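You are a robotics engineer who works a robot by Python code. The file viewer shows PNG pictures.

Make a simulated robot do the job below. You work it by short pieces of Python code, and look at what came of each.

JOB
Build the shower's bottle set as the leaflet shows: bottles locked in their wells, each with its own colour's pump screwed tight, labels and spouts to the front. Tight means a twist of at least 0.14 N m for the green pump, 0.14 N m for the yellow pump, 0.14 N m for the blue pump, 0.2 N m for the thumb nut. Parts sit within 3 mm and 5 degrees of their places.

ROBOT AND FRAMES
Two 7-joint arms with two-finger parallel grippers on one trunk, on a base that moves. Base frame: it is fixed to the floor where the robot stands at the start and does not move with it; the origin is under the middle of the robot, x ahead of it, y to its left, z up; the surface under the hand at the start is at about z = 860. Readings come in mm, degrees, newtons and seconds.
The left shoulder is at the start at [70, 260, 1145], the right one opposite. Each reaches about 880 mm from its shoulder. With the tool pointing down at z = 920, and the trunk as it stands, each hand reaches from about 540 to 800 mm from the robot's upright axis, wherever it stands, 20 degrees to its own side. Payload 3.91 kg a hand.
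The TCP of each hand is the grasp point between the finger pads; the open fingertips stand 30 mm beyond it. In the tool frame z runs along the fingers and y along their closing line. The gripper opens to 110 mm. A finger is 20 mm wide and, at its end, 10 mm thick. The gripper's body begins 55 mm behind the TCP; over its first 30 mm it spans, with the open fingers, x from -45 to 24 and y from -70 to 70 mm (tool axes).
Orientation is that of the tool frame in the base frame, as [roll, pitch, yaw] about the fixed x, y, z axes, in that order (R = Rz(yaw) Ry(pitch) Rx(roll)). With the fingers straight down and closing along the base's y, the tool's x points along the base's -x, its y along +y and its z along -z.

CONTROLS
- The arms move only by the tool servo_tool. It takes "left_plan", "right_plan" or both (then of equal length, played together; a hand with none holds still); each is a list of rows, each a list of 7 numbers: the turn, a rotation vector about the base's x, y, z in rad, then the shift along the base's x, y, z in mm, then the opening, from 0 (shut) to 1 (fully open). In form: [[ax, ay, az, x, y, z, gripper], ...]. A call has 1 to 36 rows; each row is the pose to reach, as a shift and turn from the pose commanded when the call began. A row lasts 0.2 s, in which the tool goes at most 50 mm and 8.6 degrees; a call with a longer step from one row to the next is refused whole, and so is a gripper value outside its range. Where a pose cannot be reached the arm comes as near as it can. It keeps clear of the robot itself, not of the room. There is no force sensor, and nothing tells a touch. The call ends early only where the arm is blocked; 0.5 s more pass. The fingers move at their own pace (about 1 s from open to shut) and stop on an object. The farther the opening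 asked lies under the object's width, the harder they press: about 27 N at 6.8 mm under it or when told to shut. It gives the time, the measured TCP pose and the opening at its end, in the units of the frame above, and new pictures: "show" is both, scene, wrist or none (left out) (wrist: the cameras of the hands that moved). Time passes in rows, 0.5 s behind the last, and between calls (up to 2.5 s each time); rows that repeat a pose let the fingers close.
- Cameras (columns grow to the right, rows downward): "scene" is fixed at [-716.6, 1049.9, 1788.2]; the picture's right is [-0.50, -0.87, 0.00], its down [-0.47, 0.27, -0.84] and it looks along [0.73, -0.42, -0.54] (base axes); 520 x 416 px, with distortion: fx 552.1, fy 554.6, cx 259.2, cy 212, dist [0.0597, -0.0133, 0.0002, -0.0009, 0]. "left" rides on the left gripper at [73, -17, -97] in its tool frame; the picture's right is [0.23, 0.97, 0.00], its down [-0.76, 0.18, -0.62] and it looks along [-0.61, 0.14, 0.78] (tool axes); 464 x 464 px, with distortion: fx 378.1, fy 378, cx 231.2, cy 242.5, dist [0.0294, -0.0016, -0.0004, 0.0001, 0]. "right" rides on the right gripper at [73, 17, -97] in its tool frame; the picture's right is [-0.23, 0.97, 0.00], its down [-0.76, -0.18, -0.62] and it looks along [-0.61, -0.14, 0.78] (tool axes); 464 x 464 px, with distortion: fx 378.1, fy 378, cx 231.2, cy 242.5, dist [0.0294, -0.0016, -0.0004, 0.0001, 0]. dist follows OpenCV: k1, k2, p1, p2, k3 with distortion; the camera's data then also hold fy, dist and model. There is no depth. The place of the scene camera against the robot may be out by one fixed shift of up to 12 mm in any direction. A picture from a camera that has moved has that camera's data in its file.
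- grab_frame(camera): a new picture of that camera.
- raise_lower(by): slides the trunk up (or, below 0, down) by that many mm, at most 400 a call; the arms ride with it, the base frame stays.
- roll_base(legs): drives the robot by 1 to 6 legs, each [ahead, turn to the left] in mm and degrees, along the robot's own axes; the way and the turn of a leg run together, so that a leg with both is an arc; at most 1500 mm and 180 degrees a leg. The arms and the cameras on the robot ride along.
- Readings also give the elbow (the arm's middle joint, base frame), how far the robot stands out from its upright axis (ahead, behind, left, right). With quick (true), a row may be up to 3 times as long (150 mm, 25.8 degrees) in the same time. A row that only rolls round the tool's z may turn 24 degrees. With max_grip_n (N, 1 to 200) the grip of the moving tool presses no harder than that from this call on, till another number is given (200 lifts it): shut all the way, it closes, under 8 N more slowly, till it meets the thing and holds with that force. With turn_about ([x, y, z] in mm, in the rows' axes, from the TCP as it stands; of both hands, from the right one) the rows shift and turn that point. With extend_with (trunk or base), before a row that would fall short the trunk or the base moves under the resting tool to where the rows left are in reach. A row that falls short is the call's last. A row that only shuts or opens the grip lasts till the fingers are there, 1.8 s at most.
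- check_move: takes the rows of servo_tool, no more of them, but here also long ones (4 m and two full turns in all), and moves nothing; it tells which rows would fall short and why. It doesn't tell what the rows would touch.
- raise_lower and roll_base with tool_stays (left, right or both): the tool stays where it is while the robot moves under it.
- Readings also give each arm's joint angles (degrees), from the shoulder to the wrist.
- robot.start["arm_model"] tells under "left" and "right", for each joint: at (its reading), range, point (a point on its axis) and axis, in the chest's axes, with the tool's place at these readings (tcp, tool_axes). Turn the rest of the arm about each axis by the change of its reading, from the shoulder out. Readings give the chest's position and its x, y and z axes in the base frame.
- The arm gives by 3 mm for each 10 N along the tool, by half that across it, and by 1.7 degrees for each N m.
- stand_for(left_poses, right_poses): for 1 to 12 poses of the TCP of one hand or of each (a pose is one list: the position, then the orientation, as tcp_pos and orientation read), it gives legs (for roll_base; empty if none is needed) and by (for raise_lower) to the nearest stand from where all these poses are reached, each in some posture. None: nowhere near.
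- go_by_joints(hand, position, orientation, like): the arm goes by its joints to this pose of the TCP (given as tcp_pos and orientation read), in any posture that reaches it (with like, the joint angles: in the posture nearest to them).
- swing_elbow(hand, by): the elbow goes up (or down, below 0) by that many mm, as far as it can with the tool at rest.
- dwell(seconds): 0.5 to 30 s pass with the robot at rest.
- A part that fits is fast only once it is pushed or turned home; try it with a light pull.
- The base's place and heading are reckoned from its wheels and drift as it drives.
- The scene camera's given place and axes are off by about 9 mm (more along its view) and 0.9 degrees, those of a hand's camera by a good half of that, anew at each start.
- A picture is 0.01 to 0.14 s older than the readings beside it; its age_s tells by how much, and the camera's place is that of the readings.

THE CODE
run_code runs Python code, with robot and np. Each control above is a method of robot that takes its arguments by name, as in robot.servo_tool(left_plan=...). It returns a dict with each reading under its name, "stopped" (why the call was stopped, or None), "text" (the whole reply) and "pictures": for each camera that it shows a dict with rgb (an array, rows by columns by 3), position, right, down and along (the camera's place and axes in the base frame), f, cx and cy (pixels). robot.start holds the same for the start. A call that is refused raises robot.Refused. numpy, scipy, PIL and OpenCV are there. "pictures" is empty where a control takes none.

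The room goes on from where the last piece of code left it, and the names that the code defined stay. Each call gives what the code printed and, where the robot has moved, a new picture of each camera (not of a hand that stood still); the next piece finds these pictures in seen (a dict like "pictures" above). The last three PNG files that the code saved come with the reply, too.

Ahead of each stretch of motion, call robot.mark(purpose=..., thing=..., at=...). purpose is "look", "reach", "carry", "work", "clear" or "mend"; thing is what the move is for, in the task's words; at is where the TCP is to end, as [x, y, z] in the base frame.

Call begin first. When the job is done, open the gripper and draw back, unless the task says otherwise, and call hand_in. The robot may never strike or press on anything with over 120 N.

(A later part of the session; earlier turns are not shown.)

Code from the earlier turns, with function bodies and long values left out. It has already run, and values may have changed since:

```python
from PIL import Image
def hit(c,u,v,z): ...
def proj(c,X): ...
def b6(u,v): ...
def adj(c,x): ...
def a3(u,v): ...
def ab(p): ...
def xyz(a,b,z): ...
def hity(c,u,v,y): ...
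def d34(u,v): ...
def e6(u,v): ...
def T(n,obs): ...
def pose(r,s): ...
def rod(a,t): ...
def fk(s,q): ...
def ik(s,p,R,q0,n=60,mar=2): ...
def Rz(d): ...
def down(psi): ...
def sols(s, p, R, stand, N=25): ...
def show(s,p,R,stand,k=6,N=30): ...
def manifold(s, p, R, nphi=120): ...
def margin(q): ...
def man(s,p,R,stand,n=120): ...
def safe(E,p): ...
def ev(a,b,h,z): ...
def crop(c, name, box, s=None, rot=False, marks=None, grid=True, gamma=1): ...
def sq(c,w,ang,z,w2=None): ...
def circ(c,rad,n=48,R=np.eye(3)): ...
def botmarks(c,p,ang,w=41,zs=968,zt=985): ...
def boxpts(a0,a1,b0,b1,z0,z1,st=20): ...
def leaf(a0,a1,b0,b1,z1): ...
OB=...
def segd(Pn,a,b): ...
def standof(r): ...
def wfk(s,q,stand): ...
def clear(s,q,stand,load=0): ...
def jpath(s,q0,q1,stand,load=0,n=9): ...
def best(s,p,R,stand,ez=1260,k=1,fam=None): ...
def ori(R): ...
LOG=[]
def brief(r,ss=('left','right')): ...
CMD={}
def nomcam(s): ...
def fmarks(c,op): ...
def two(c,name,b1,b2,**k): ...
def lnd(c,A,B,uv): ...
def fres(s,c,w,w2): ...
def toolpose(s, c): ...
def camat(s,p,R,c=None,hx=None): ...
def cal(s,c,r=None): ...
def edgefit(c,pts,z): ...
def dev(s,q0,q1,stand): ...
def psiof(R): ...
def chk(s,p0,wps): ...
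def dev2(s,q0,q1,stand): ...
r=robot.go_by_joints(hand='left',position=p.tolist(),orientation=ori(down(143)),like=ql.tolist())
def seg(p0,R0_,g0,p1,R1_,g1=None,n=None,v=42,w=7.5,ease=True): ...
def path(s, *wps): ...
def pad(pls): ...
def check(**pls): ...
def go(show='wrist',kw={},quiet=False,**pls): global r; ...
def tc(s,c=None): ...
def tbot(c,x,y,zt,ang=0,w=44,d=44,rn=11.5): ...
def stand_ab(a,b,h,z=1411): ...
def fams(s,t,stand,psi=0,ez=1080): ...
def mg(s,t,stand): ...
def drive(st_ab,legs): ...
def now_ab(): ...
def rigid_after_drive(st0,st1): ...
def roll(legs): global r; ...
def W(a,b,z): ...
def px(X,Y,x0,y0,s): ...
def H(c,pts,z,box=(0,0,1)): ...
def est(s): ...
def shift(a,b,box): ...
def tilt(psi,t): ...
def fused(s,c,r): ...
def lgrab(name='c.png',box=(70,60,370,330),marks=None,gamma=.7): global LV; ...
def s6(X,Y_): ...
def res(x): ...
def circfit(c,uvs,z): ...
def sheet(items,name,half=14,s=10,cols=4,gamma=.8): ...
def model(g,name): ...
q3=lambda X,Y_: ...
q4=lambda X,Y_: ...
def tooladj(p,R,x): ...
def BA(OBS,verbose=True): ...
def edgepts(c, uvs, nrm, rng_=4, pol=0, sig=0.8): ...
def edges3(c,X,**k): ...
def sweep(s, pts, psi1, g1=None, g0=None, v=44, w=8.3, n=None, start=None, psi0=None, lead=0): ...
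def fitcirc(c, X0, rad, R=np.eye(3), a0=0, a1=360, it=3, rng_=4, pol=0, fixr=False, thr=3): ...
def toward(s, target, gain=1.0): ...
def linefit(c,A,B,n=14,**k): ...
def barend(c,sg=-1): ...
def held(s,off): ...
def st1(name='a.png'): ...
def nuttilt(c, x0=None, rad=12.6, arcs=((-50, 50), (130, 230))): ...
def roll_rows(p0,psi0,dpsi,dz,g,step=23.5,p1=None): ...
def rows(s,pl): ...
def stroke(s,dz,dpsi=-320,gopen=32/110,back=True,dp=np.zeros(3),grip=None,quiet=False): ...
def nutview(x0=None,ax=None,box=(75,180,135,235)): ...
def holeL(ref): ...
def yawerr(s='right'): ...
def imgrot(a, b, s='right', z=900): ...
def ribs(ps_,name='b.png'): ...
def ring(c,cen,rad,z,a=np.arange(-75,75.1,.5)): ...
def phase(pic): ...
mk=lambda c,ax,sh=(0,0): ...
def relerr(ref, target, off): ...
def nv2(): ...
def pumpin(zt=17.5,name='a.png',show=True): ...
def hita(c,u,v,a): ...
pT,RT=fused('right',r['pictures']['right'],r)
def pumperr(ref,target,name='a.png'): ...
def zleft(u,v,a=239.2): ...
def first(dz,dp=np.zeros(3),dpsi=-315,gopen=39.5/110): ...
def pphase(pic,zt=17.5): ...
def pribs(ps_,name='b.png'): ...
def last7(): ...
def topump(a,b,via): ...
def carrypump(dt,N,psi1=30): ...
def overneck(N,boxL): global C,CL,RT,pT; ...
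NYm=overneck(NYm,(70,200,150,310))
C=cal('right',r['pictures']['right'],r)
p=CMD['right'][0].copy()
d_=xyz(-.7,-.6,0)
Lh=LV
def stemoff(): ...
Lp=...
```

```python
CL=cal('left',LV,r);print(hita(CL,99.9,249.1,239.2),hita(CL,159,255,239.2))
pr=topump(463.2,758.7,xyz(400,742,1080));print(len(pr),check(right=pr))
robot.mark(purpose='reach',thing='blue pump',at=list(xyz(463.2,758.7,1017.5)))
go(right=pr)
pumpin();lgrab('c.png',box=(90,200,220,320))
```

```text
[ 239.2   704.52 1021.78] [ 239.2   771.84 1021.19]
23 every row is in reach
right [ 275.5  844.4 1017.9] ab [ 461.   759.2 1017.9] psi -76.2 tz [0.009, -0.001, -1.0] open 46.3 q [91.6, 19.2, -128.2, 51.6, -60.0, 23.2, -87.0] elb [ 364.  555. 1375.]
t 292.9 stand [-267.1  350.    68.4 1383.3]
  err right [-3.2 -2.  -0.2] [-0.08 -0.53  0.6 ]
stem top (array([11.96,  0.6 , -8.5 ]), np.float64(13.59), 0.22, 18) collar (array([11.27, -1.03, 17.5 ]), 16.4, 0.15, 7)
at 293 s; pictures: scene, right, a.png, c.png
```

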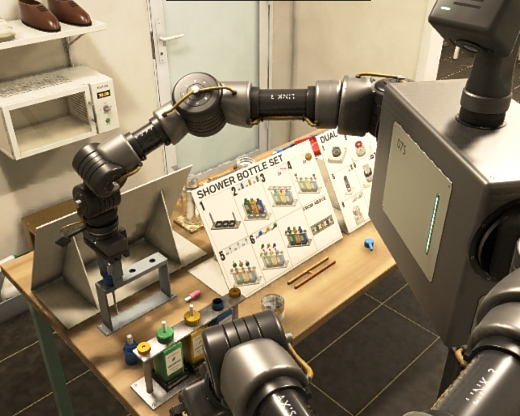

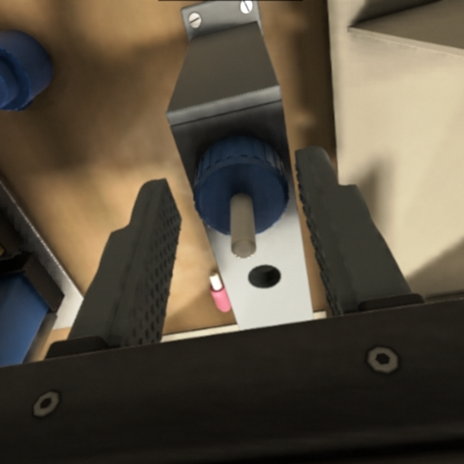

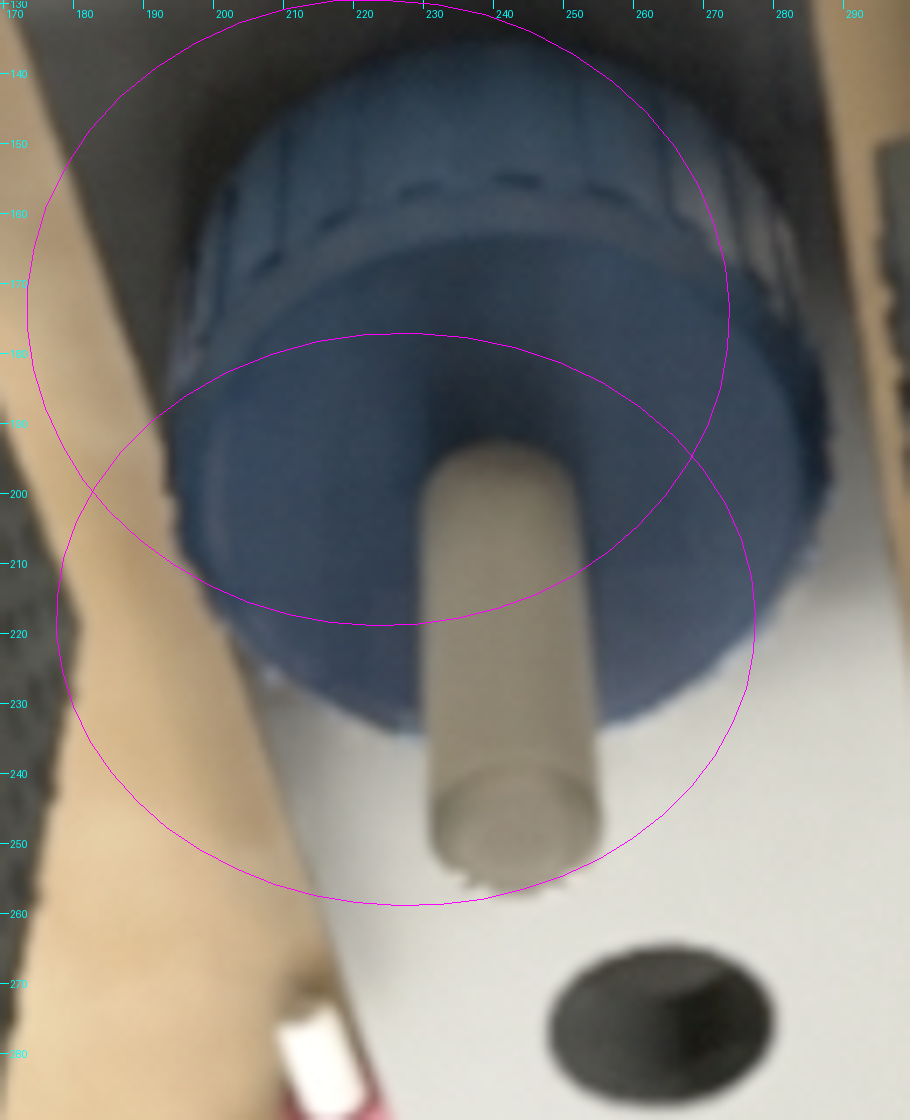

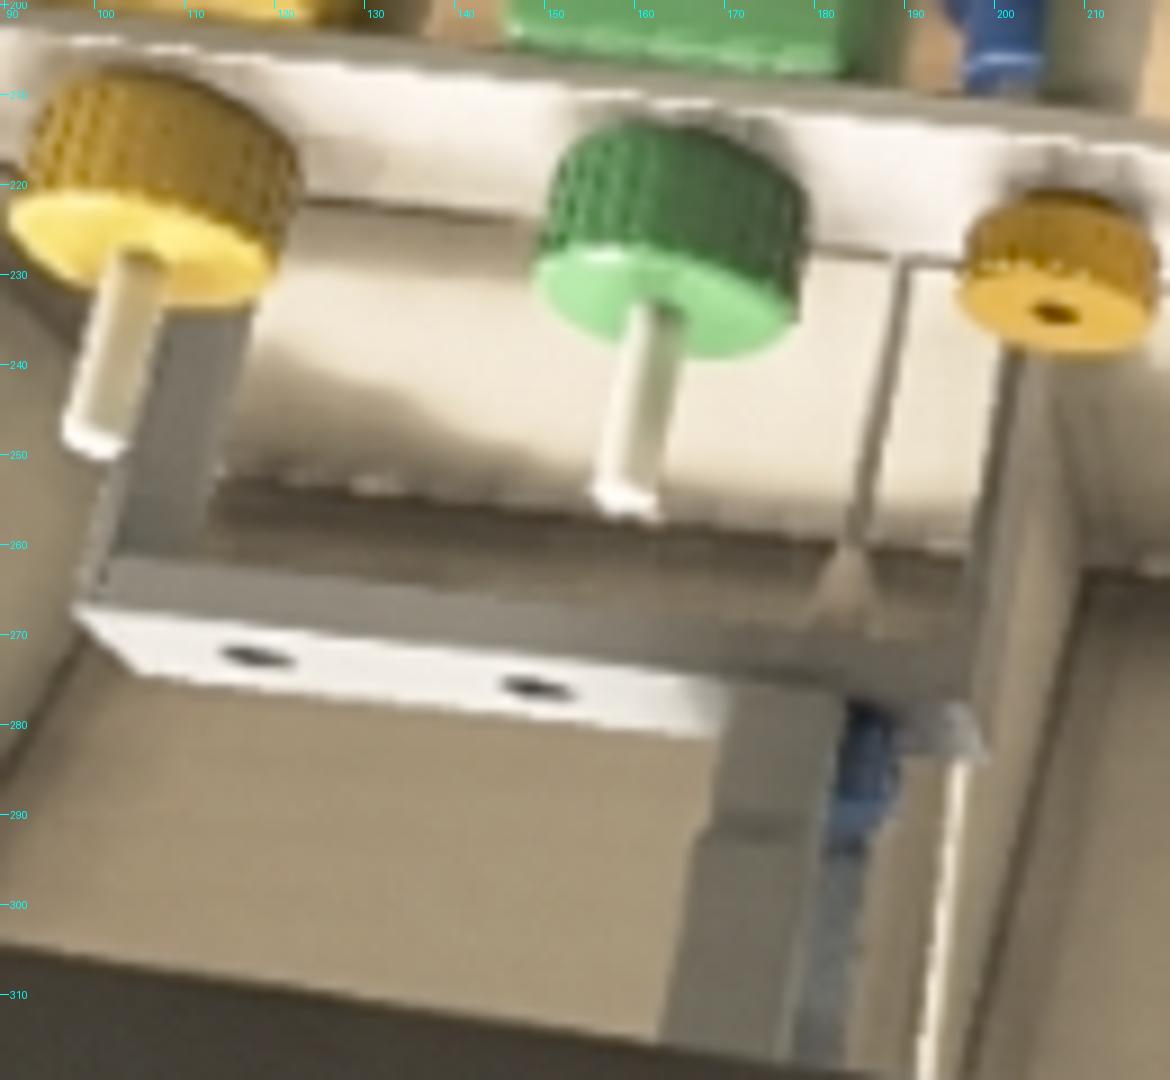

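```python
c=tc('right',r['pictures']['right']);o=fitcirc(c,hit(c,243,248,-8.5),3.7,rng_=3,a0=90,a1=270,fixr=True);print(o)
NBm=xyz(239,634.2,991.2)
pr=carrypump([(o[0][0]-.2)*.8,o[0][1]*.85,0],NBm);print(len(pr),check(right=pr))
robot.mark(purpose='carry',thing='blue pump into the blue bottle',at=list(NBm+[0,0,29]))
go(right=pr)
NBm=overneck(NBm,(10,190,100,310))
```

```text
(array([ 2. ,  2.8, -8.5]), 3.7, 0.06, 60)
18 every row is in reach
right [  88.6  672.  1139.5] ab [ 239.7  634.  1139.5] psi 30.5 tz [-0.001, 0.002, -1.0] open 32.2 q [114.8, 28.6, -122.7, 126.4, -61.3, 5.9, -139.1] elb [ 387.  482. 1515.]
t 297.7 stand [-266.4  349.7   68.4 1385.7]
  err right [-1.  -1.4 -0.5] [0.09 0.05 0.5 ]
stem top (array([-1.2 ,  0.15, -8.5 ]), np.float64(3.76), 0.1, 58) collar (array([ 0.24,  0.44, 17.5 ]), 16.4, 0.16, 41)
neck [238.81 634.21 991.2 ] (np.float64(9.3), 0.03, 58) axis at tip [ 239.73  633.62 1002.53]
at 298 s; pictures: scene, right, a.png, b.png
```

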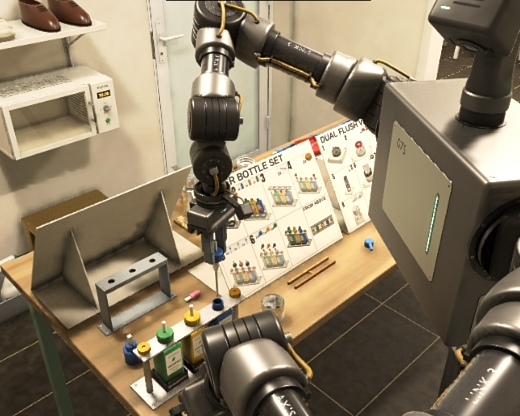

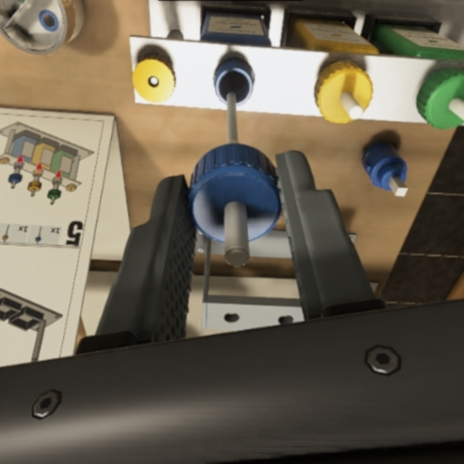

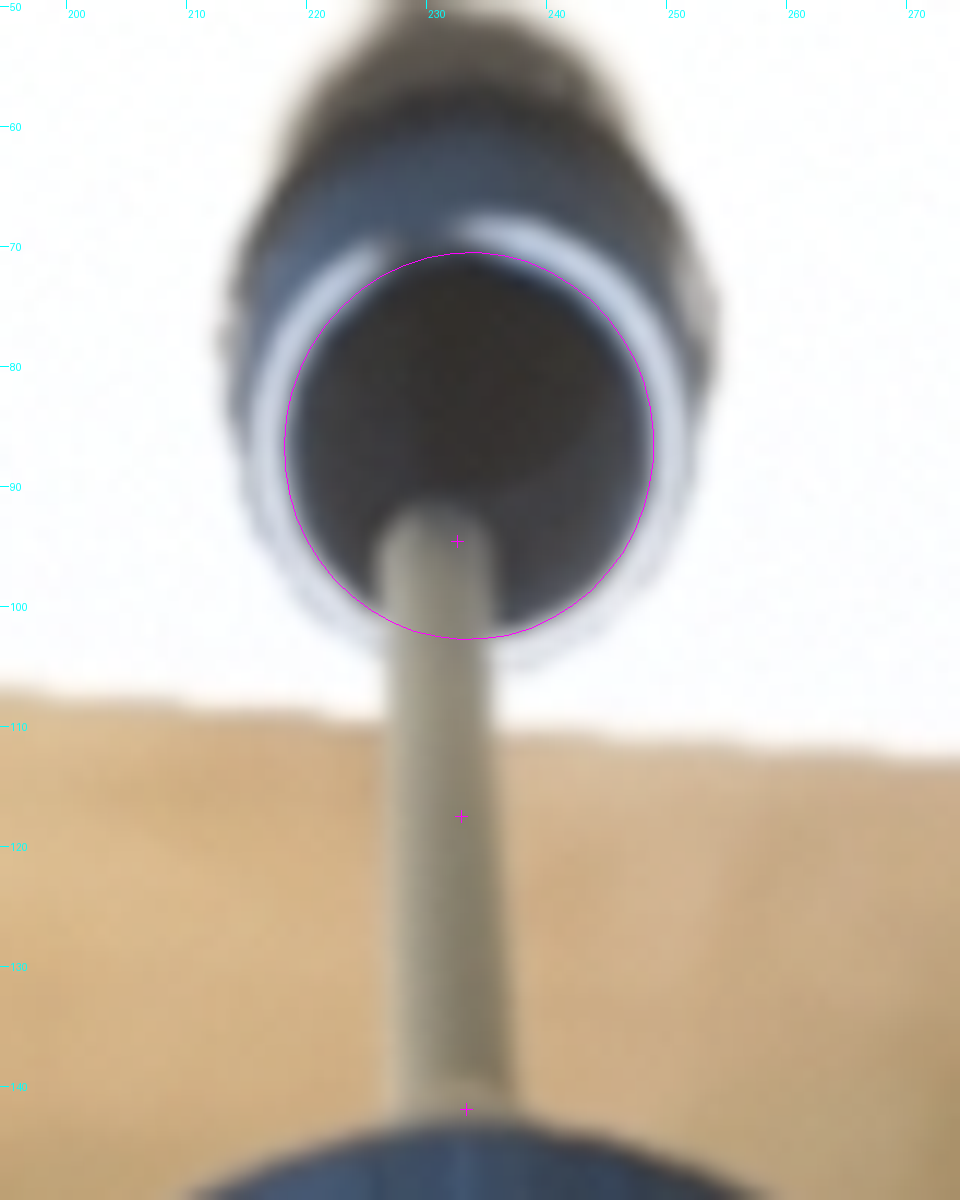

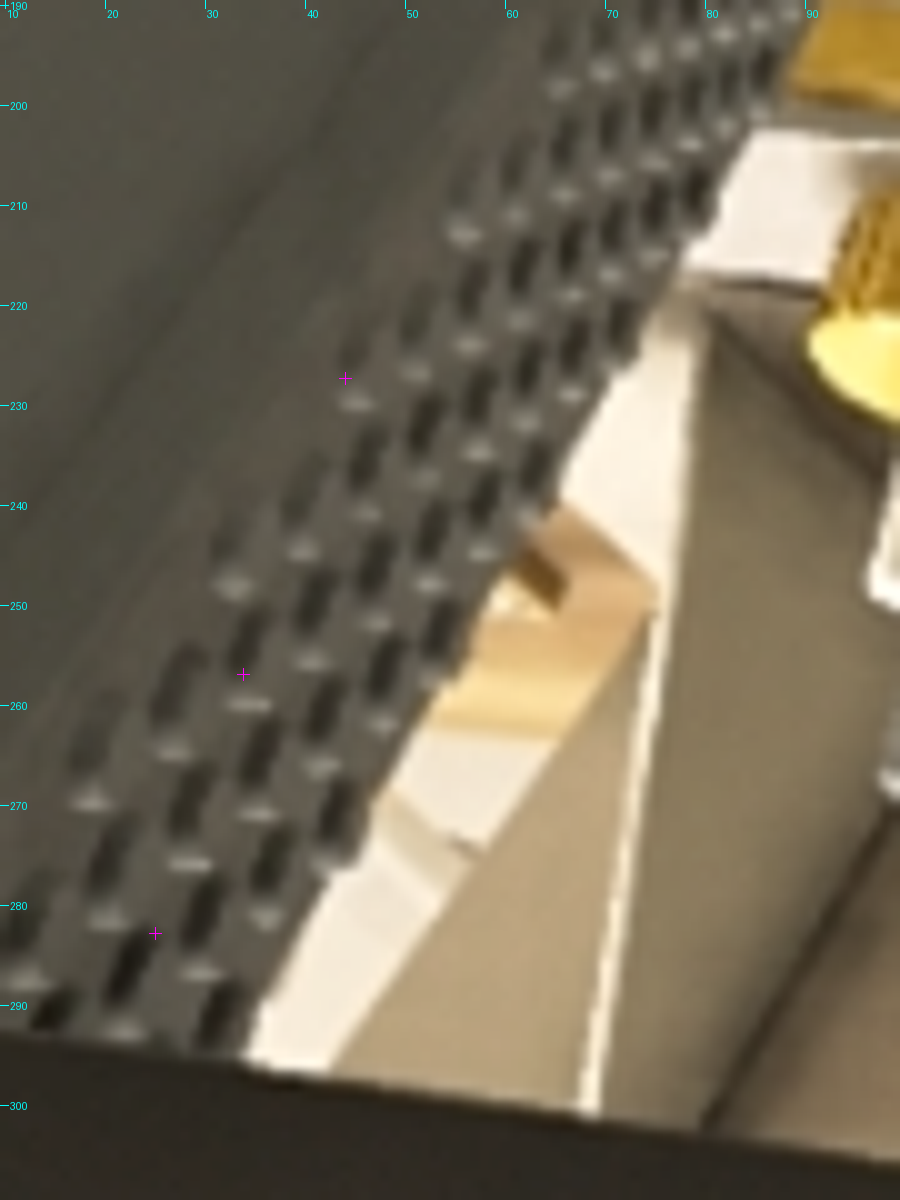

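```python
PB=np.array([-.7,0,34.9])
NR=fitcirc(C,hit(C,153.5,81,989.7),12.3,rng_=4,a0=-90,a1=90,fixr=False);print('nut',ab(NR[0]),NR[1:])
t=CMD['right'][0]+.75*(np.r_[NBm[:2],0]-np.r_[(pT+RT@PB)[:2],0]);t[2]=1037;print(t-CMD['right'][0])
go(right=path('right',dict(p=np.r_[t[:2],1122],n=2),dict(p=t,n=5)))
C=cal('right',r['pictures']['right'],r);h=held('right',PB);print('held-target raw',ab(h-NBm))
ob=fitcirc(C,NR[0],NR[1],rng_=5,a0=-90,a1=90);print('nut',ab(ob[0]-NR[0]),ob[1:])
crop(C,'a.png',(60,100,300,280),gamma=.7,marks=[proj(C,circ(NBm,11.5)),proj(C,circ(NBm+[0,0,-16.5],11.5)),proj(C,circ(h,16.2)),proj(C,circ(NR[0],NR[1]))])
```

```text
nut [239.09 585.51 989.7 ] (np.float64(12.93), 0.07, 45)
[  -1.27    0.04 -103.  ]
right [  86.3  671.3 1037.3] ab [ 237.3  633.9 1037.3] psi 30.4 tz [-0.001, 0.002, -1.0] open 32.2 q [101.1, 26.0, -127.2, 120.4, -56.9, -6.8, -142.9] elb [ 391.  513. 1434.]
t 299.5 stand [-266.2  350.7   68.4 1383.7]
  err right [-2.  -2.2  0.3] [0.09 0.05 0.4 ]
held-target raw [-1.5  -0.08 10.39]
nut [0.76 0.17 0.  ] (np.float64(12.56), 0.08, 55)
at 300 s; pictures: scene, right, a.png
```

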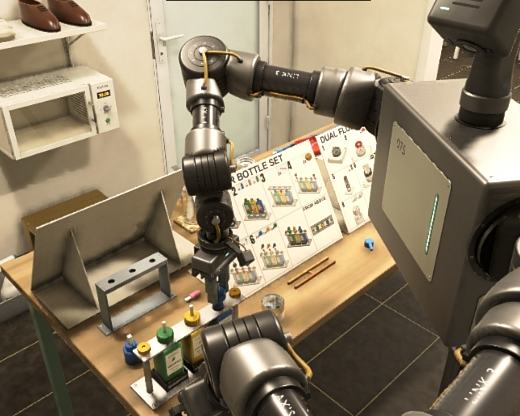

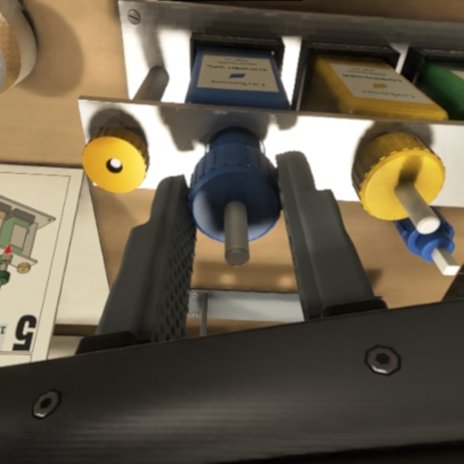

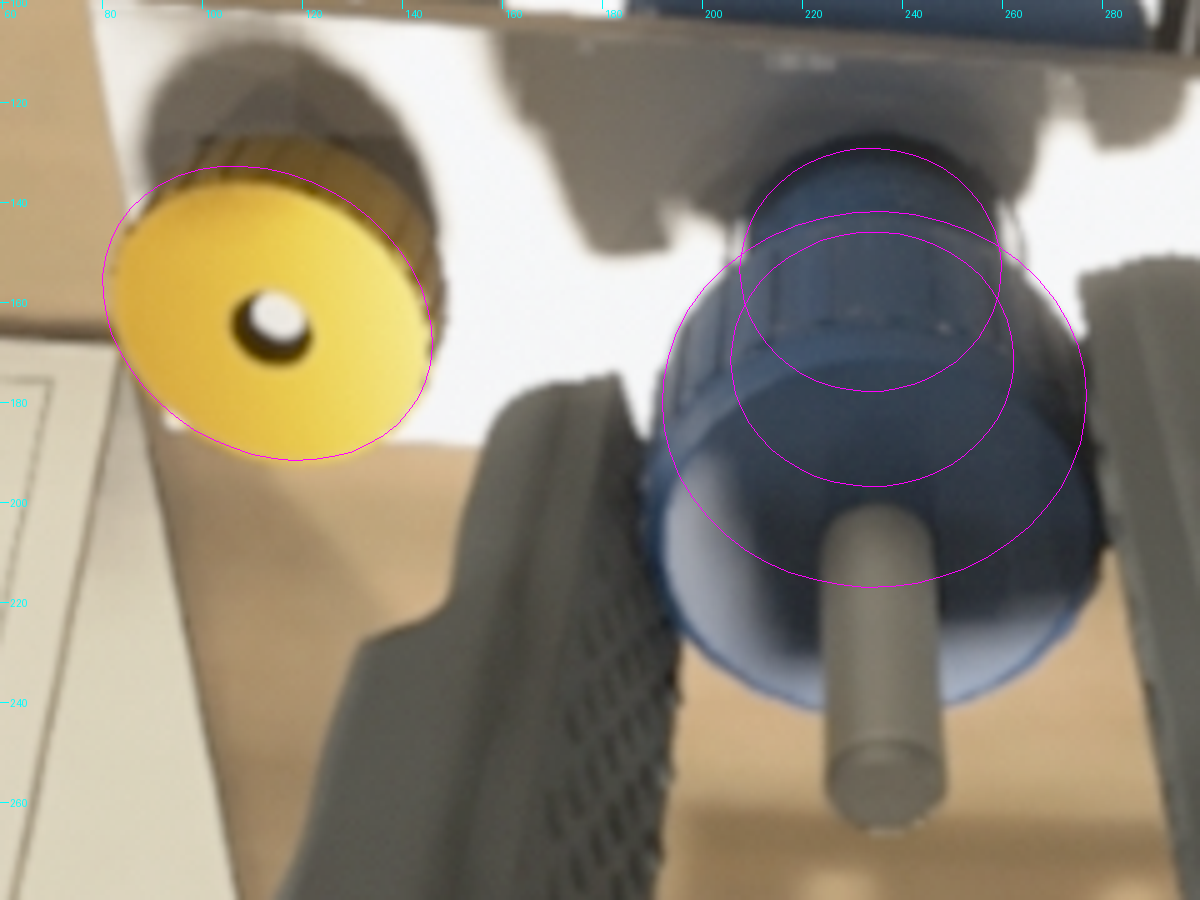

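```python
p=CMD['right'][0].copy();d_=xyz(1.6,.2,0)
go(right=path('right',dict(p=p+d_+[0,0,-6],n=2),dict(p=np.r_[(p+d_)[:2],1019],n=3)))
pumpin(name='b.png')
C=cal('right',r['pictures']['right'],r);print(ab(held('right',PB)-NBm));ob=fitcirc(C,NR[0],NR[1],rng_=5,a0=-90,a1=90);print('nut',ab(ob[0]-NR[0]),ob[1:])
```

```text
right [  87.2  671.4 1021.8] ab [ 238.2  633.7 1021.8] psi 30.3 tz [-0.003, 0.005, -1.0] open 32.3 q [96.9, 27.1, -124.6, 118.4, -58.9, -9.0, -145.1] elb [ 396.  508. 1413.]
t 300.8 stand [-266.   349.9   68.4 1385.6]
  err right [-2.6 -2.6  2.8] [0.26 0.15 0.3 ]
stem top (array([-0.75,  0.16, -8.5 ]), np.float64(3.61), 0.06, 60) collar (array([-0.34, -0.  , 17.5 ]), 16.4, 0.09, 51)
[ 0.37  0.12 -5.21]
nut [ 0.93 -0.17  0.  ] (np.float64(12.48), 0.07, 58)
at 301 s; pictures: scene, right, b.png
```

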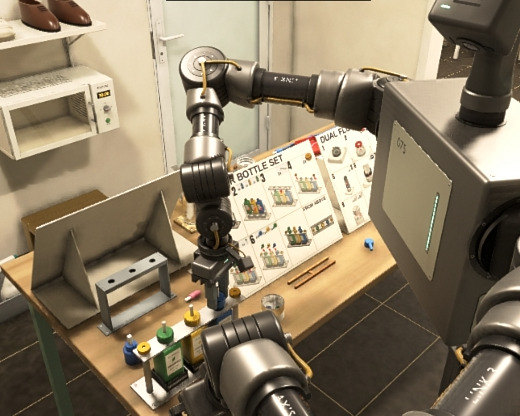

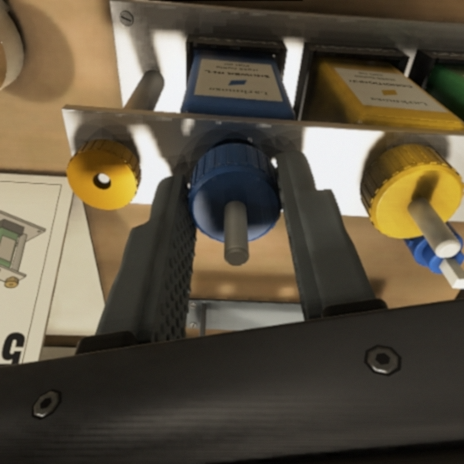

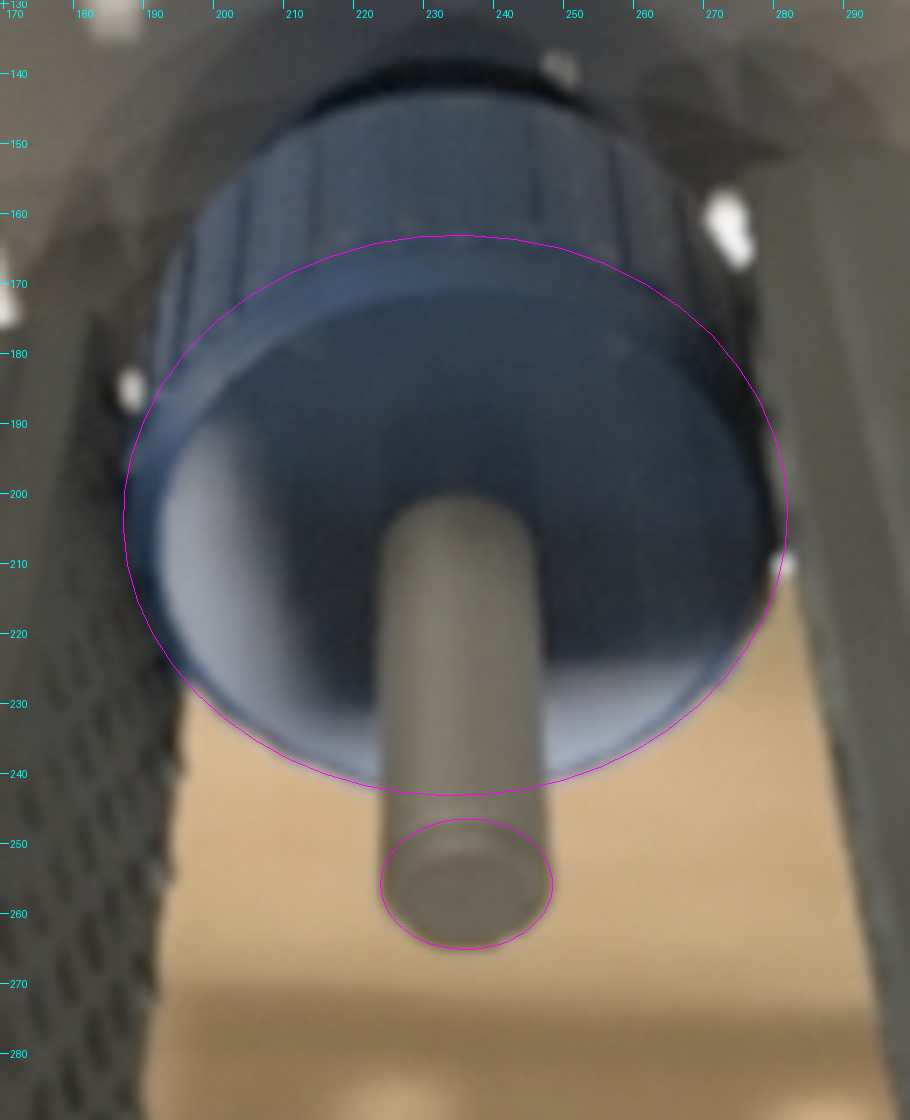

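```python
robot.mark(purpose='work',thing='screw the blue pump tight',at=list(NBm+[0,0,20]))
first(-1.8,dpsi=-305)
for k in range(3):
    o=stemoff();C=cal('right',r['pictures']['right'],r);print('stem',o)
    if k==2 or r['stopped'] or np.abs(o[0][:2]).max()>2.5: break
    stroke('right',-2.55,dpsi=-305,gopen=39.5/110,dp=CMD['right'][1]@np.array([(o[0][0]+.5)*.4,o[0][1]*.5,0]))
pumpin(name='b.png')
```

```text
right [  85.8  671.5 1019. ] ab [ 236.9  634.2 1019. ] psi 30.6 tz [-0.001, 0.008, -1.0] open 39.4 q [98.5, 27.0, -125.4, 119.3, -58.4, -8.3, -144.6] elb [ 395.  508. 1408.]
t 306.9 stand [-266.5  349.4   68.4 1375.3]
  err right [-4.  -2.5  1.8] [0.45 0.03 0.6 ]
stem (array([-1.09,  0.84, -8.5 ]), 3.7, 0.05, 60)
right [  87.9  671.1 1015.8] ab [ 238.8  633.3 1015.8] psi 30.6 tz [-0.001, 0.008, -1.0] open 39.1 q [98.8, 27.0, -125.6, 119.4, -58.2, -8.2, -144.6] elb [ 397.  509. 1410.]
t 314.0 stand [-265.6  348.3   68.4 1372.2]
  err right [-1.9 -3.4  1.1] [0.45 0.03 0.6 ]
stem (array([-0.73,  1.21, -8.5 ]), 3.7, 0.07, 60)
right [  87.6  674.1 1013.1] ab [ 239.2  636.3 1013.1] psi 30.7 tz [0.003, 0.006, -1.0] open 39.4 q [99.3, 26.1, -127.0, 119.0, -56.9, -8.1, -144.6] elb [ 393.  512. 1410.]
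t 320.8 stand [-265.8  348.3   68.4 1372.4]
  err right [-2. -1.  1.] [ 0.32 -0.16  0.7 ]
stem (array([ 0.27, -0.36, -8.5 ]), 3.7, 0.04, 60)
stem top (array([ 0.16, -0.36, -8.5 ]), np.float64(3.62), 0.04, 60) collar (array([ 0.72, -0.52, 17.5 ]), 16.4, 0.09, 53)
at 321 s; pictures: scene, right, b.png
```

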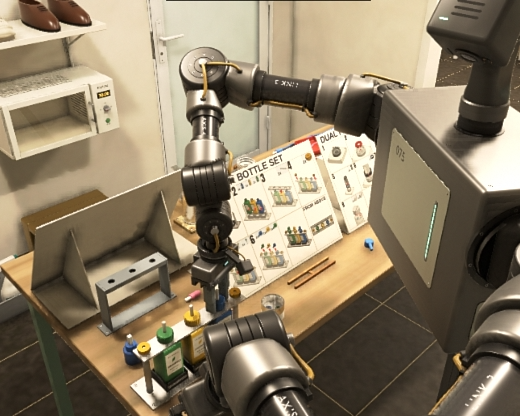

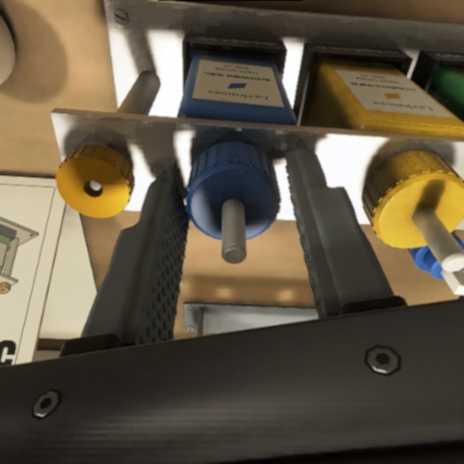

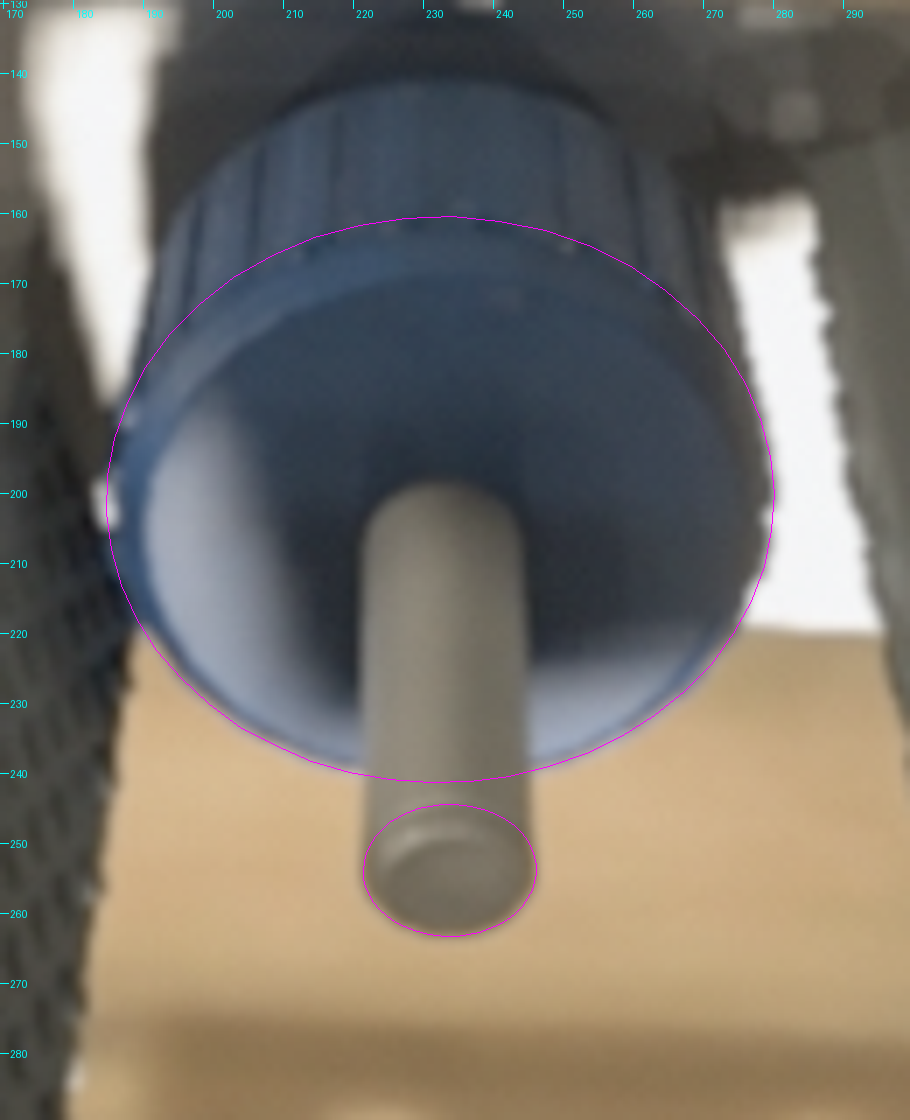

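```python
stroke('right',-1.7,dpsi=-245,back=False)
last7();lgrab('c.png',box=(0,100,300,330))
```

```text
right [  87.1  674.  1011.9] ab [ 238.7  636.3 1011.9] psi 145.8 tz [-0.001, 0.001, -1.0] open 32.2 q [89.7, 30.4, -113.3, 117.2, -68.8, -10.7, 97.6] elb [ 405.  492. 1365.]
t 324.3 stand [-267.1  350.    68.4 1379.8]
  err right [-2.5 -1.1  1.5] [0.06 0.08 0.8 ]
right [  89.1  672.3 1010.3] ab [ 240.3  634.2 1010.3] psi 138.8 tz [-0.001, 0.004, -1.0] open 32.3 q [89.0, 30.4, -112.8, 116.9, -69.2, -11.1, 104.2] elb [ 406.  494. 1365.]
t 324.8 stand [-266.4  349.9   68.4 1382.2]
  err right [-0.5 -2.8 -0.1] [0.21 0.08 0.8 ]
(array([-0.5, -0.1, -8.5]), 20, 522, np.float64(-7.4)) (array([-0.8, -0.3, -8.5]), 21, 652, np.float64(1.6))
at 325 s; pictures: scene, right, b.png, c.png
```

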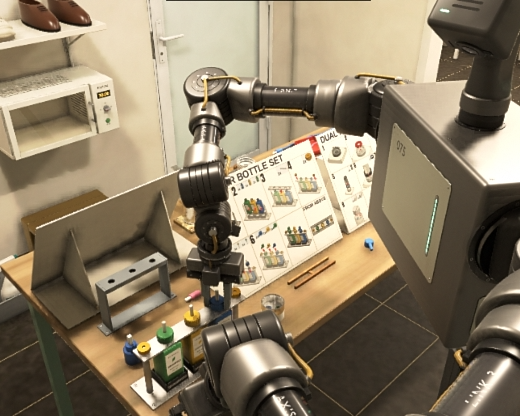

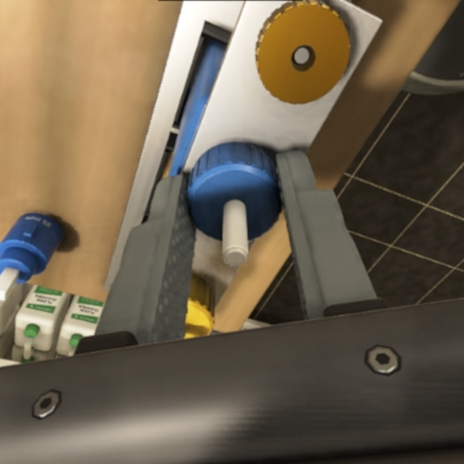

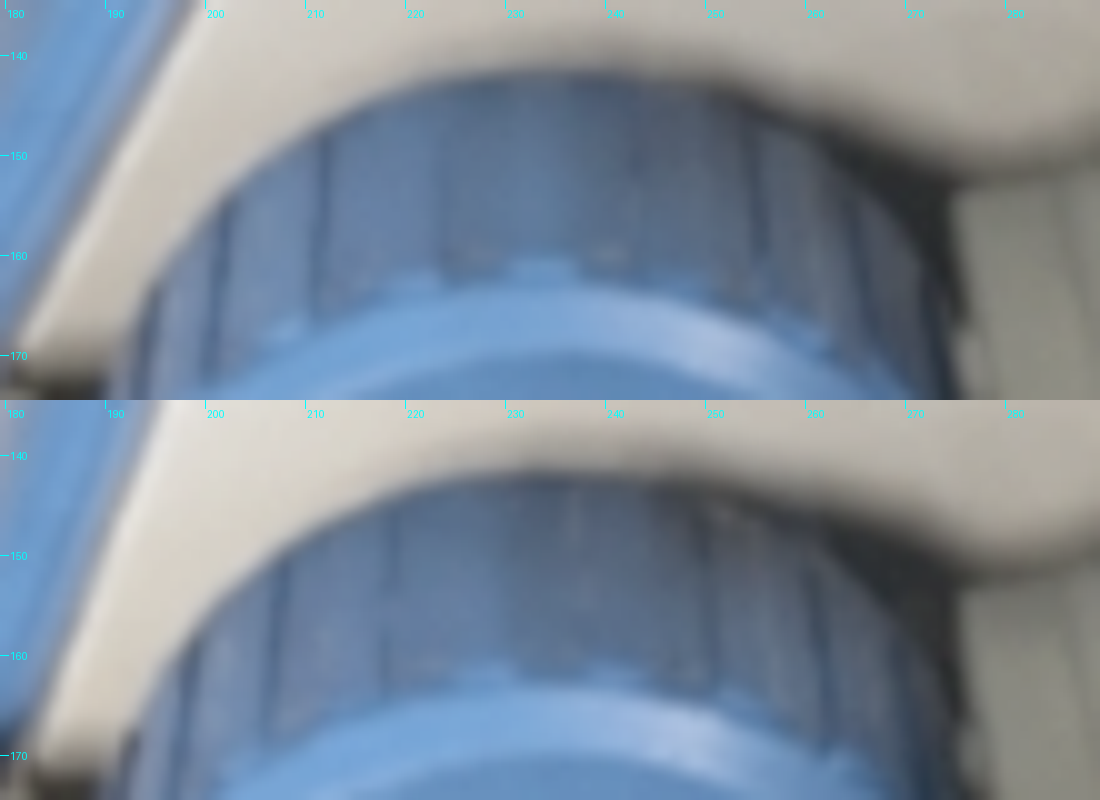

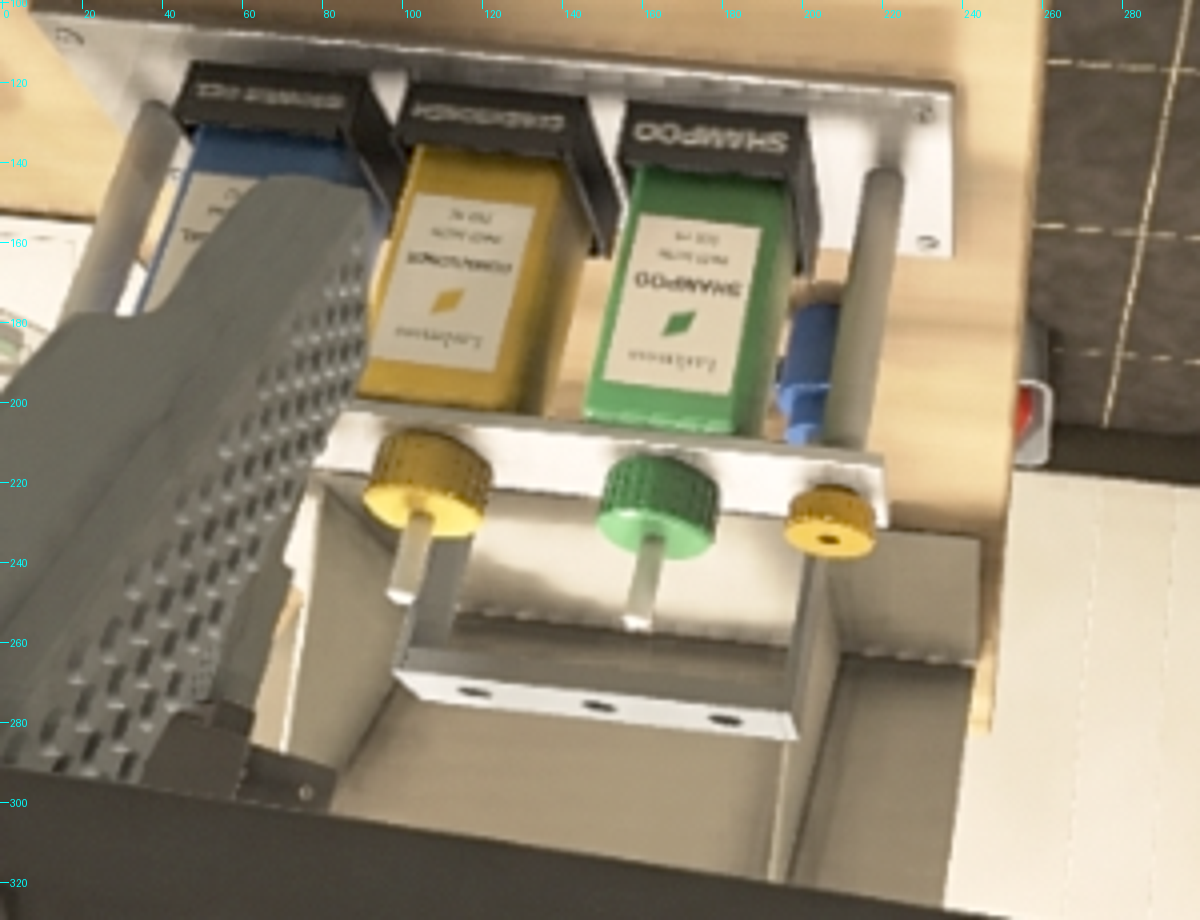

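```python
HD={'blue':xyz(245,85,872),'green':xyz(255,-20,872),'yellow':xyz(800,465,872)}
ims=[]
for nm,X in HD.items():
    cand=[]
    for L in LOG:
        try: c=cal(L[0],L[1],L[2])
        except Exception as e: continue
        d_=X-np.array(c['position'])
        if d_@np.array(c['along'])<=50: continue
        uv=np.ravel(proj(c,X))
        if 15<uv[0]<450 and 15<uv[1]<310: cand.append((np.linalg.norm(d_),L[2]['time_s'],L[0],c,uv))
    cand.sort(key=lambda x:x[0]);print(nm,[(round(x[0]),x[1],x[2]) for x in cand[:8]])
    for x in cand[:4]: ims.append(crop(x[3],None,(x[4][0]-50,x[4][1]-50,x[4][0]+50,x[4][1]+50),s=3,gamma=.8,marks=[x[4]]))
    ims+= [Image.new('RGB',(300,300))]*(4-len(cand[:4]))
out=Image.new('RGB',(1200,900))
for i,im in enumerate(ims): out.paste(im,(300*(i%4),300*(i//4)))
out.save('a.png')
```

```text
blue [(336, 161.1, 'right')]
green [(405, 161.1, 'right')]
yellow [(998, 42.5, 'left')]
at 325 s; pictures: a.png
```

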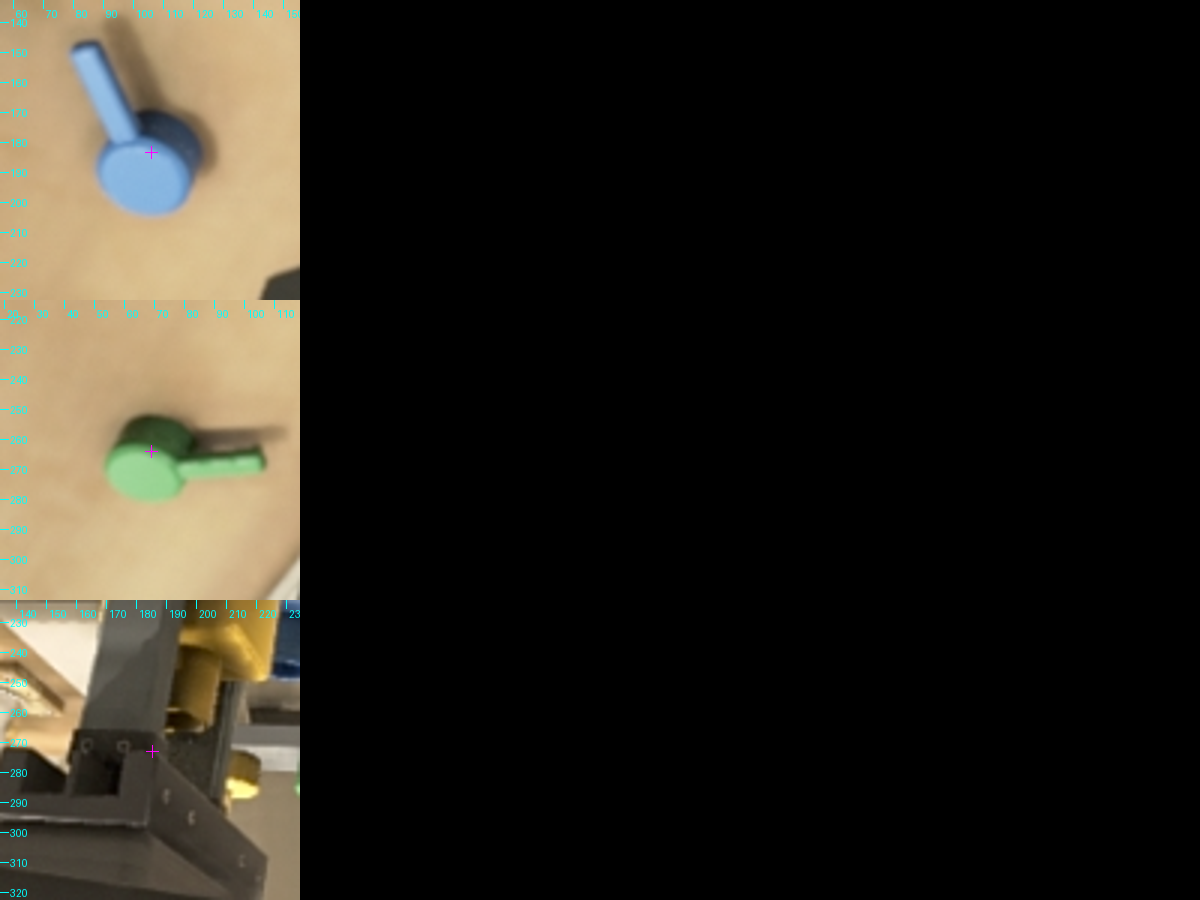

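```python
L=[L for L in LOG if L[2]['time_s']==161.1 and L[0]=='right'][0];Ch=cal('right',L[1],L[2])
for z in(876,880,884):
    ob=fitcirc(Ch,hit(Ch,103.5,191,z),12,rng_=4,a0=0,a1=360);og=fitcirc(Ch,hit(Ch,66.5,271,z),12,rng_=4)
    tb=hit(Ch,84,149,z-1);tg=hit(Ch,104,266.5,z-1)
    f=lambda o,t:(ab(o[0]).round(1),o[1:],round(np.degrees(np.arctan2(*(ab(t-o[0])[[1,0]]))),1),round(np.linalg.norm((t-o[0])[:2]),1))
    print(z,f(ob,tb),f(og,tg))
z=880;ob=fitcirc(Ch,hit(Ch,103.5,191,z),12,rng_=4)
crop(Ch,'a.png',(60,135,140,215),gamma=.8,marks=[proj(Ch,circ(ob[0],ob[1])),proj(Ch,circ(np.r_[ob[0][:2],860.5],ob[1]))])
print(now_ab(),list(OB))
for h in(22,25,28):
    st=stand_ab(-179,401.5,h,1390);print('h',h)
    for nm,t,ps in(('blue pick',(245,85,895),140),('green pick',(255,-20,895),38),('green up',(255,-20,1080),38),('blue stem',(239,634,1040),180.5),('blue up',(239,634,1090),180.5)):
        print('  ',nm,fams('right',t,st,ps+13.2))
```

```text
876 (array([246.4,  79. , 876. ]), (np.float64(12.67), 0.09, 56), np.float64(137.3), np.float64(38.1)) (array([256.8, -26.9, 876. ]), (np.float64(12.5), 0.15, 53), np.float64(45.9), np.float64(37.8))
880 (array([246.2,  81.8, 880. ]), (np.float64(12.48), 0.08, 56), np.float64(137.3), np.float64(37.6)) (array([256.5, -22.5, 880. ]), (np.float64(12.32), 0.15, 53), np.float64(45.9), np.float64(37.3))
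884 (array([246. ,  84.7, 884. ]), (np.float64(12.3), 0.09, 55), np.float64(137.3), np.float64(37.0)) (array([256.1, -18.1, 884. ]), (np.float64(12.13), 0.14, 53), np.float64(45.9), np.float64(36.7))
(np.float64(-179.46145027369144), np.float64(401.4879299127974), np.float64(55.225223086005386)) ['l1', 'l2', 'l3', 'box', 'sbox', 'brass', 'faucet', 'rack', 'glass']
h 22
   blue pick up m27 [44, 74, -90, 116, -52, -29, 4] e[202, -109, 1294] | mid m26 [27, 73, -69, 116, -58, -30, 2] e[183, -115, 1275] | in m18 [73, 2, 129, 115, 62, -31, 37] e[327, 284, 1262]
   green pick up m37 [47, 84, -100, 107, -39, -17, 89] e[165, -144, 1341] | mid m37 [4, 83, -51, 106, -45, -18, 86] e[145, -151, 1324] | in m18 [71, 18, 126, 104, 65, -25, 131] e[339, 179, 1256]
   green up mid m16 [20, 105, -49, 128, -59, -5, 101] e[115, -162, 1469] | in m16 [107, 23, 113, 128, 57, -5, 108] e[353, 149, 1476]
   blue stem up m12 [90, -11, -109, 79, -71, 3, 22] e[286, 416, 1380]
   blue up up m12 [97, -10, -108, 83, -71, 9, 25] e[287, 412, 1425]
h 25
   blue pick up m26 [47, 78, -99, 117, -45, -29, 3] e[219, -101, 1311] | mid m26 [9, 75, -52, 117, -57, -31, 0] e[181, -115, 1276] | in m18 [71, 6, 128, 116, 65, -33, 34] e[335, 287, 1250]
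   green pick mid m36 [-26, 85, -27, 107, -40, -18, 86] e[159, -143, 1338] | in m18 [71, 23, 129, 105, 64, -25, 128] e[350, 172, 1259]
   green up mid m15 [12, 112, -54, 128, -45, -5, 100] e[139, -136, 1514] | in m15 [115, 31, 116, 128, 46, -5, 105] e[348, 118, 1511]
   blue stem up m15 [93, -8, -113, 84, -67, 5, 27] e[298, 424, 1396]
   blue up up m15 [99, -7, -112, 88, -68, 10, 30] e[297, 419, 1438]
h 28
   blue pick up m25 [35, 81, -90, 118, -42, -29, 2] e[224, -97, 1317] | mid m26 [-4, 78, -42, 118, -53, -31, -1] e[191, -111, 1288] | in m15 [71, 12, 132, 117, 64, -33, 30] e[352, 277, 1254]
   green pick mid m18 [-47, 64, 19, 105, -64, -25, 75] e[81, -144, 1261] | in m16 [69, 28, 130, 105, 65, -26, 126] e[358, 170, 1256]
   green up mid m15 [25, 114, -68, 129, -45, -5, 98] e[133, -132, 1512] | in m15 [118, 36, 114, 129, 45, -5, 102] e[352, 111, 1515]
   blue stem up m18 [95, -5, -116, 89, -64, 5, 31] e[309, 432, 1406]
   blue up up m19 [101, -4, -114, 93, -64, 10, 34] e[307, 427, 1450]
at 325 s; pictures: a.png
```

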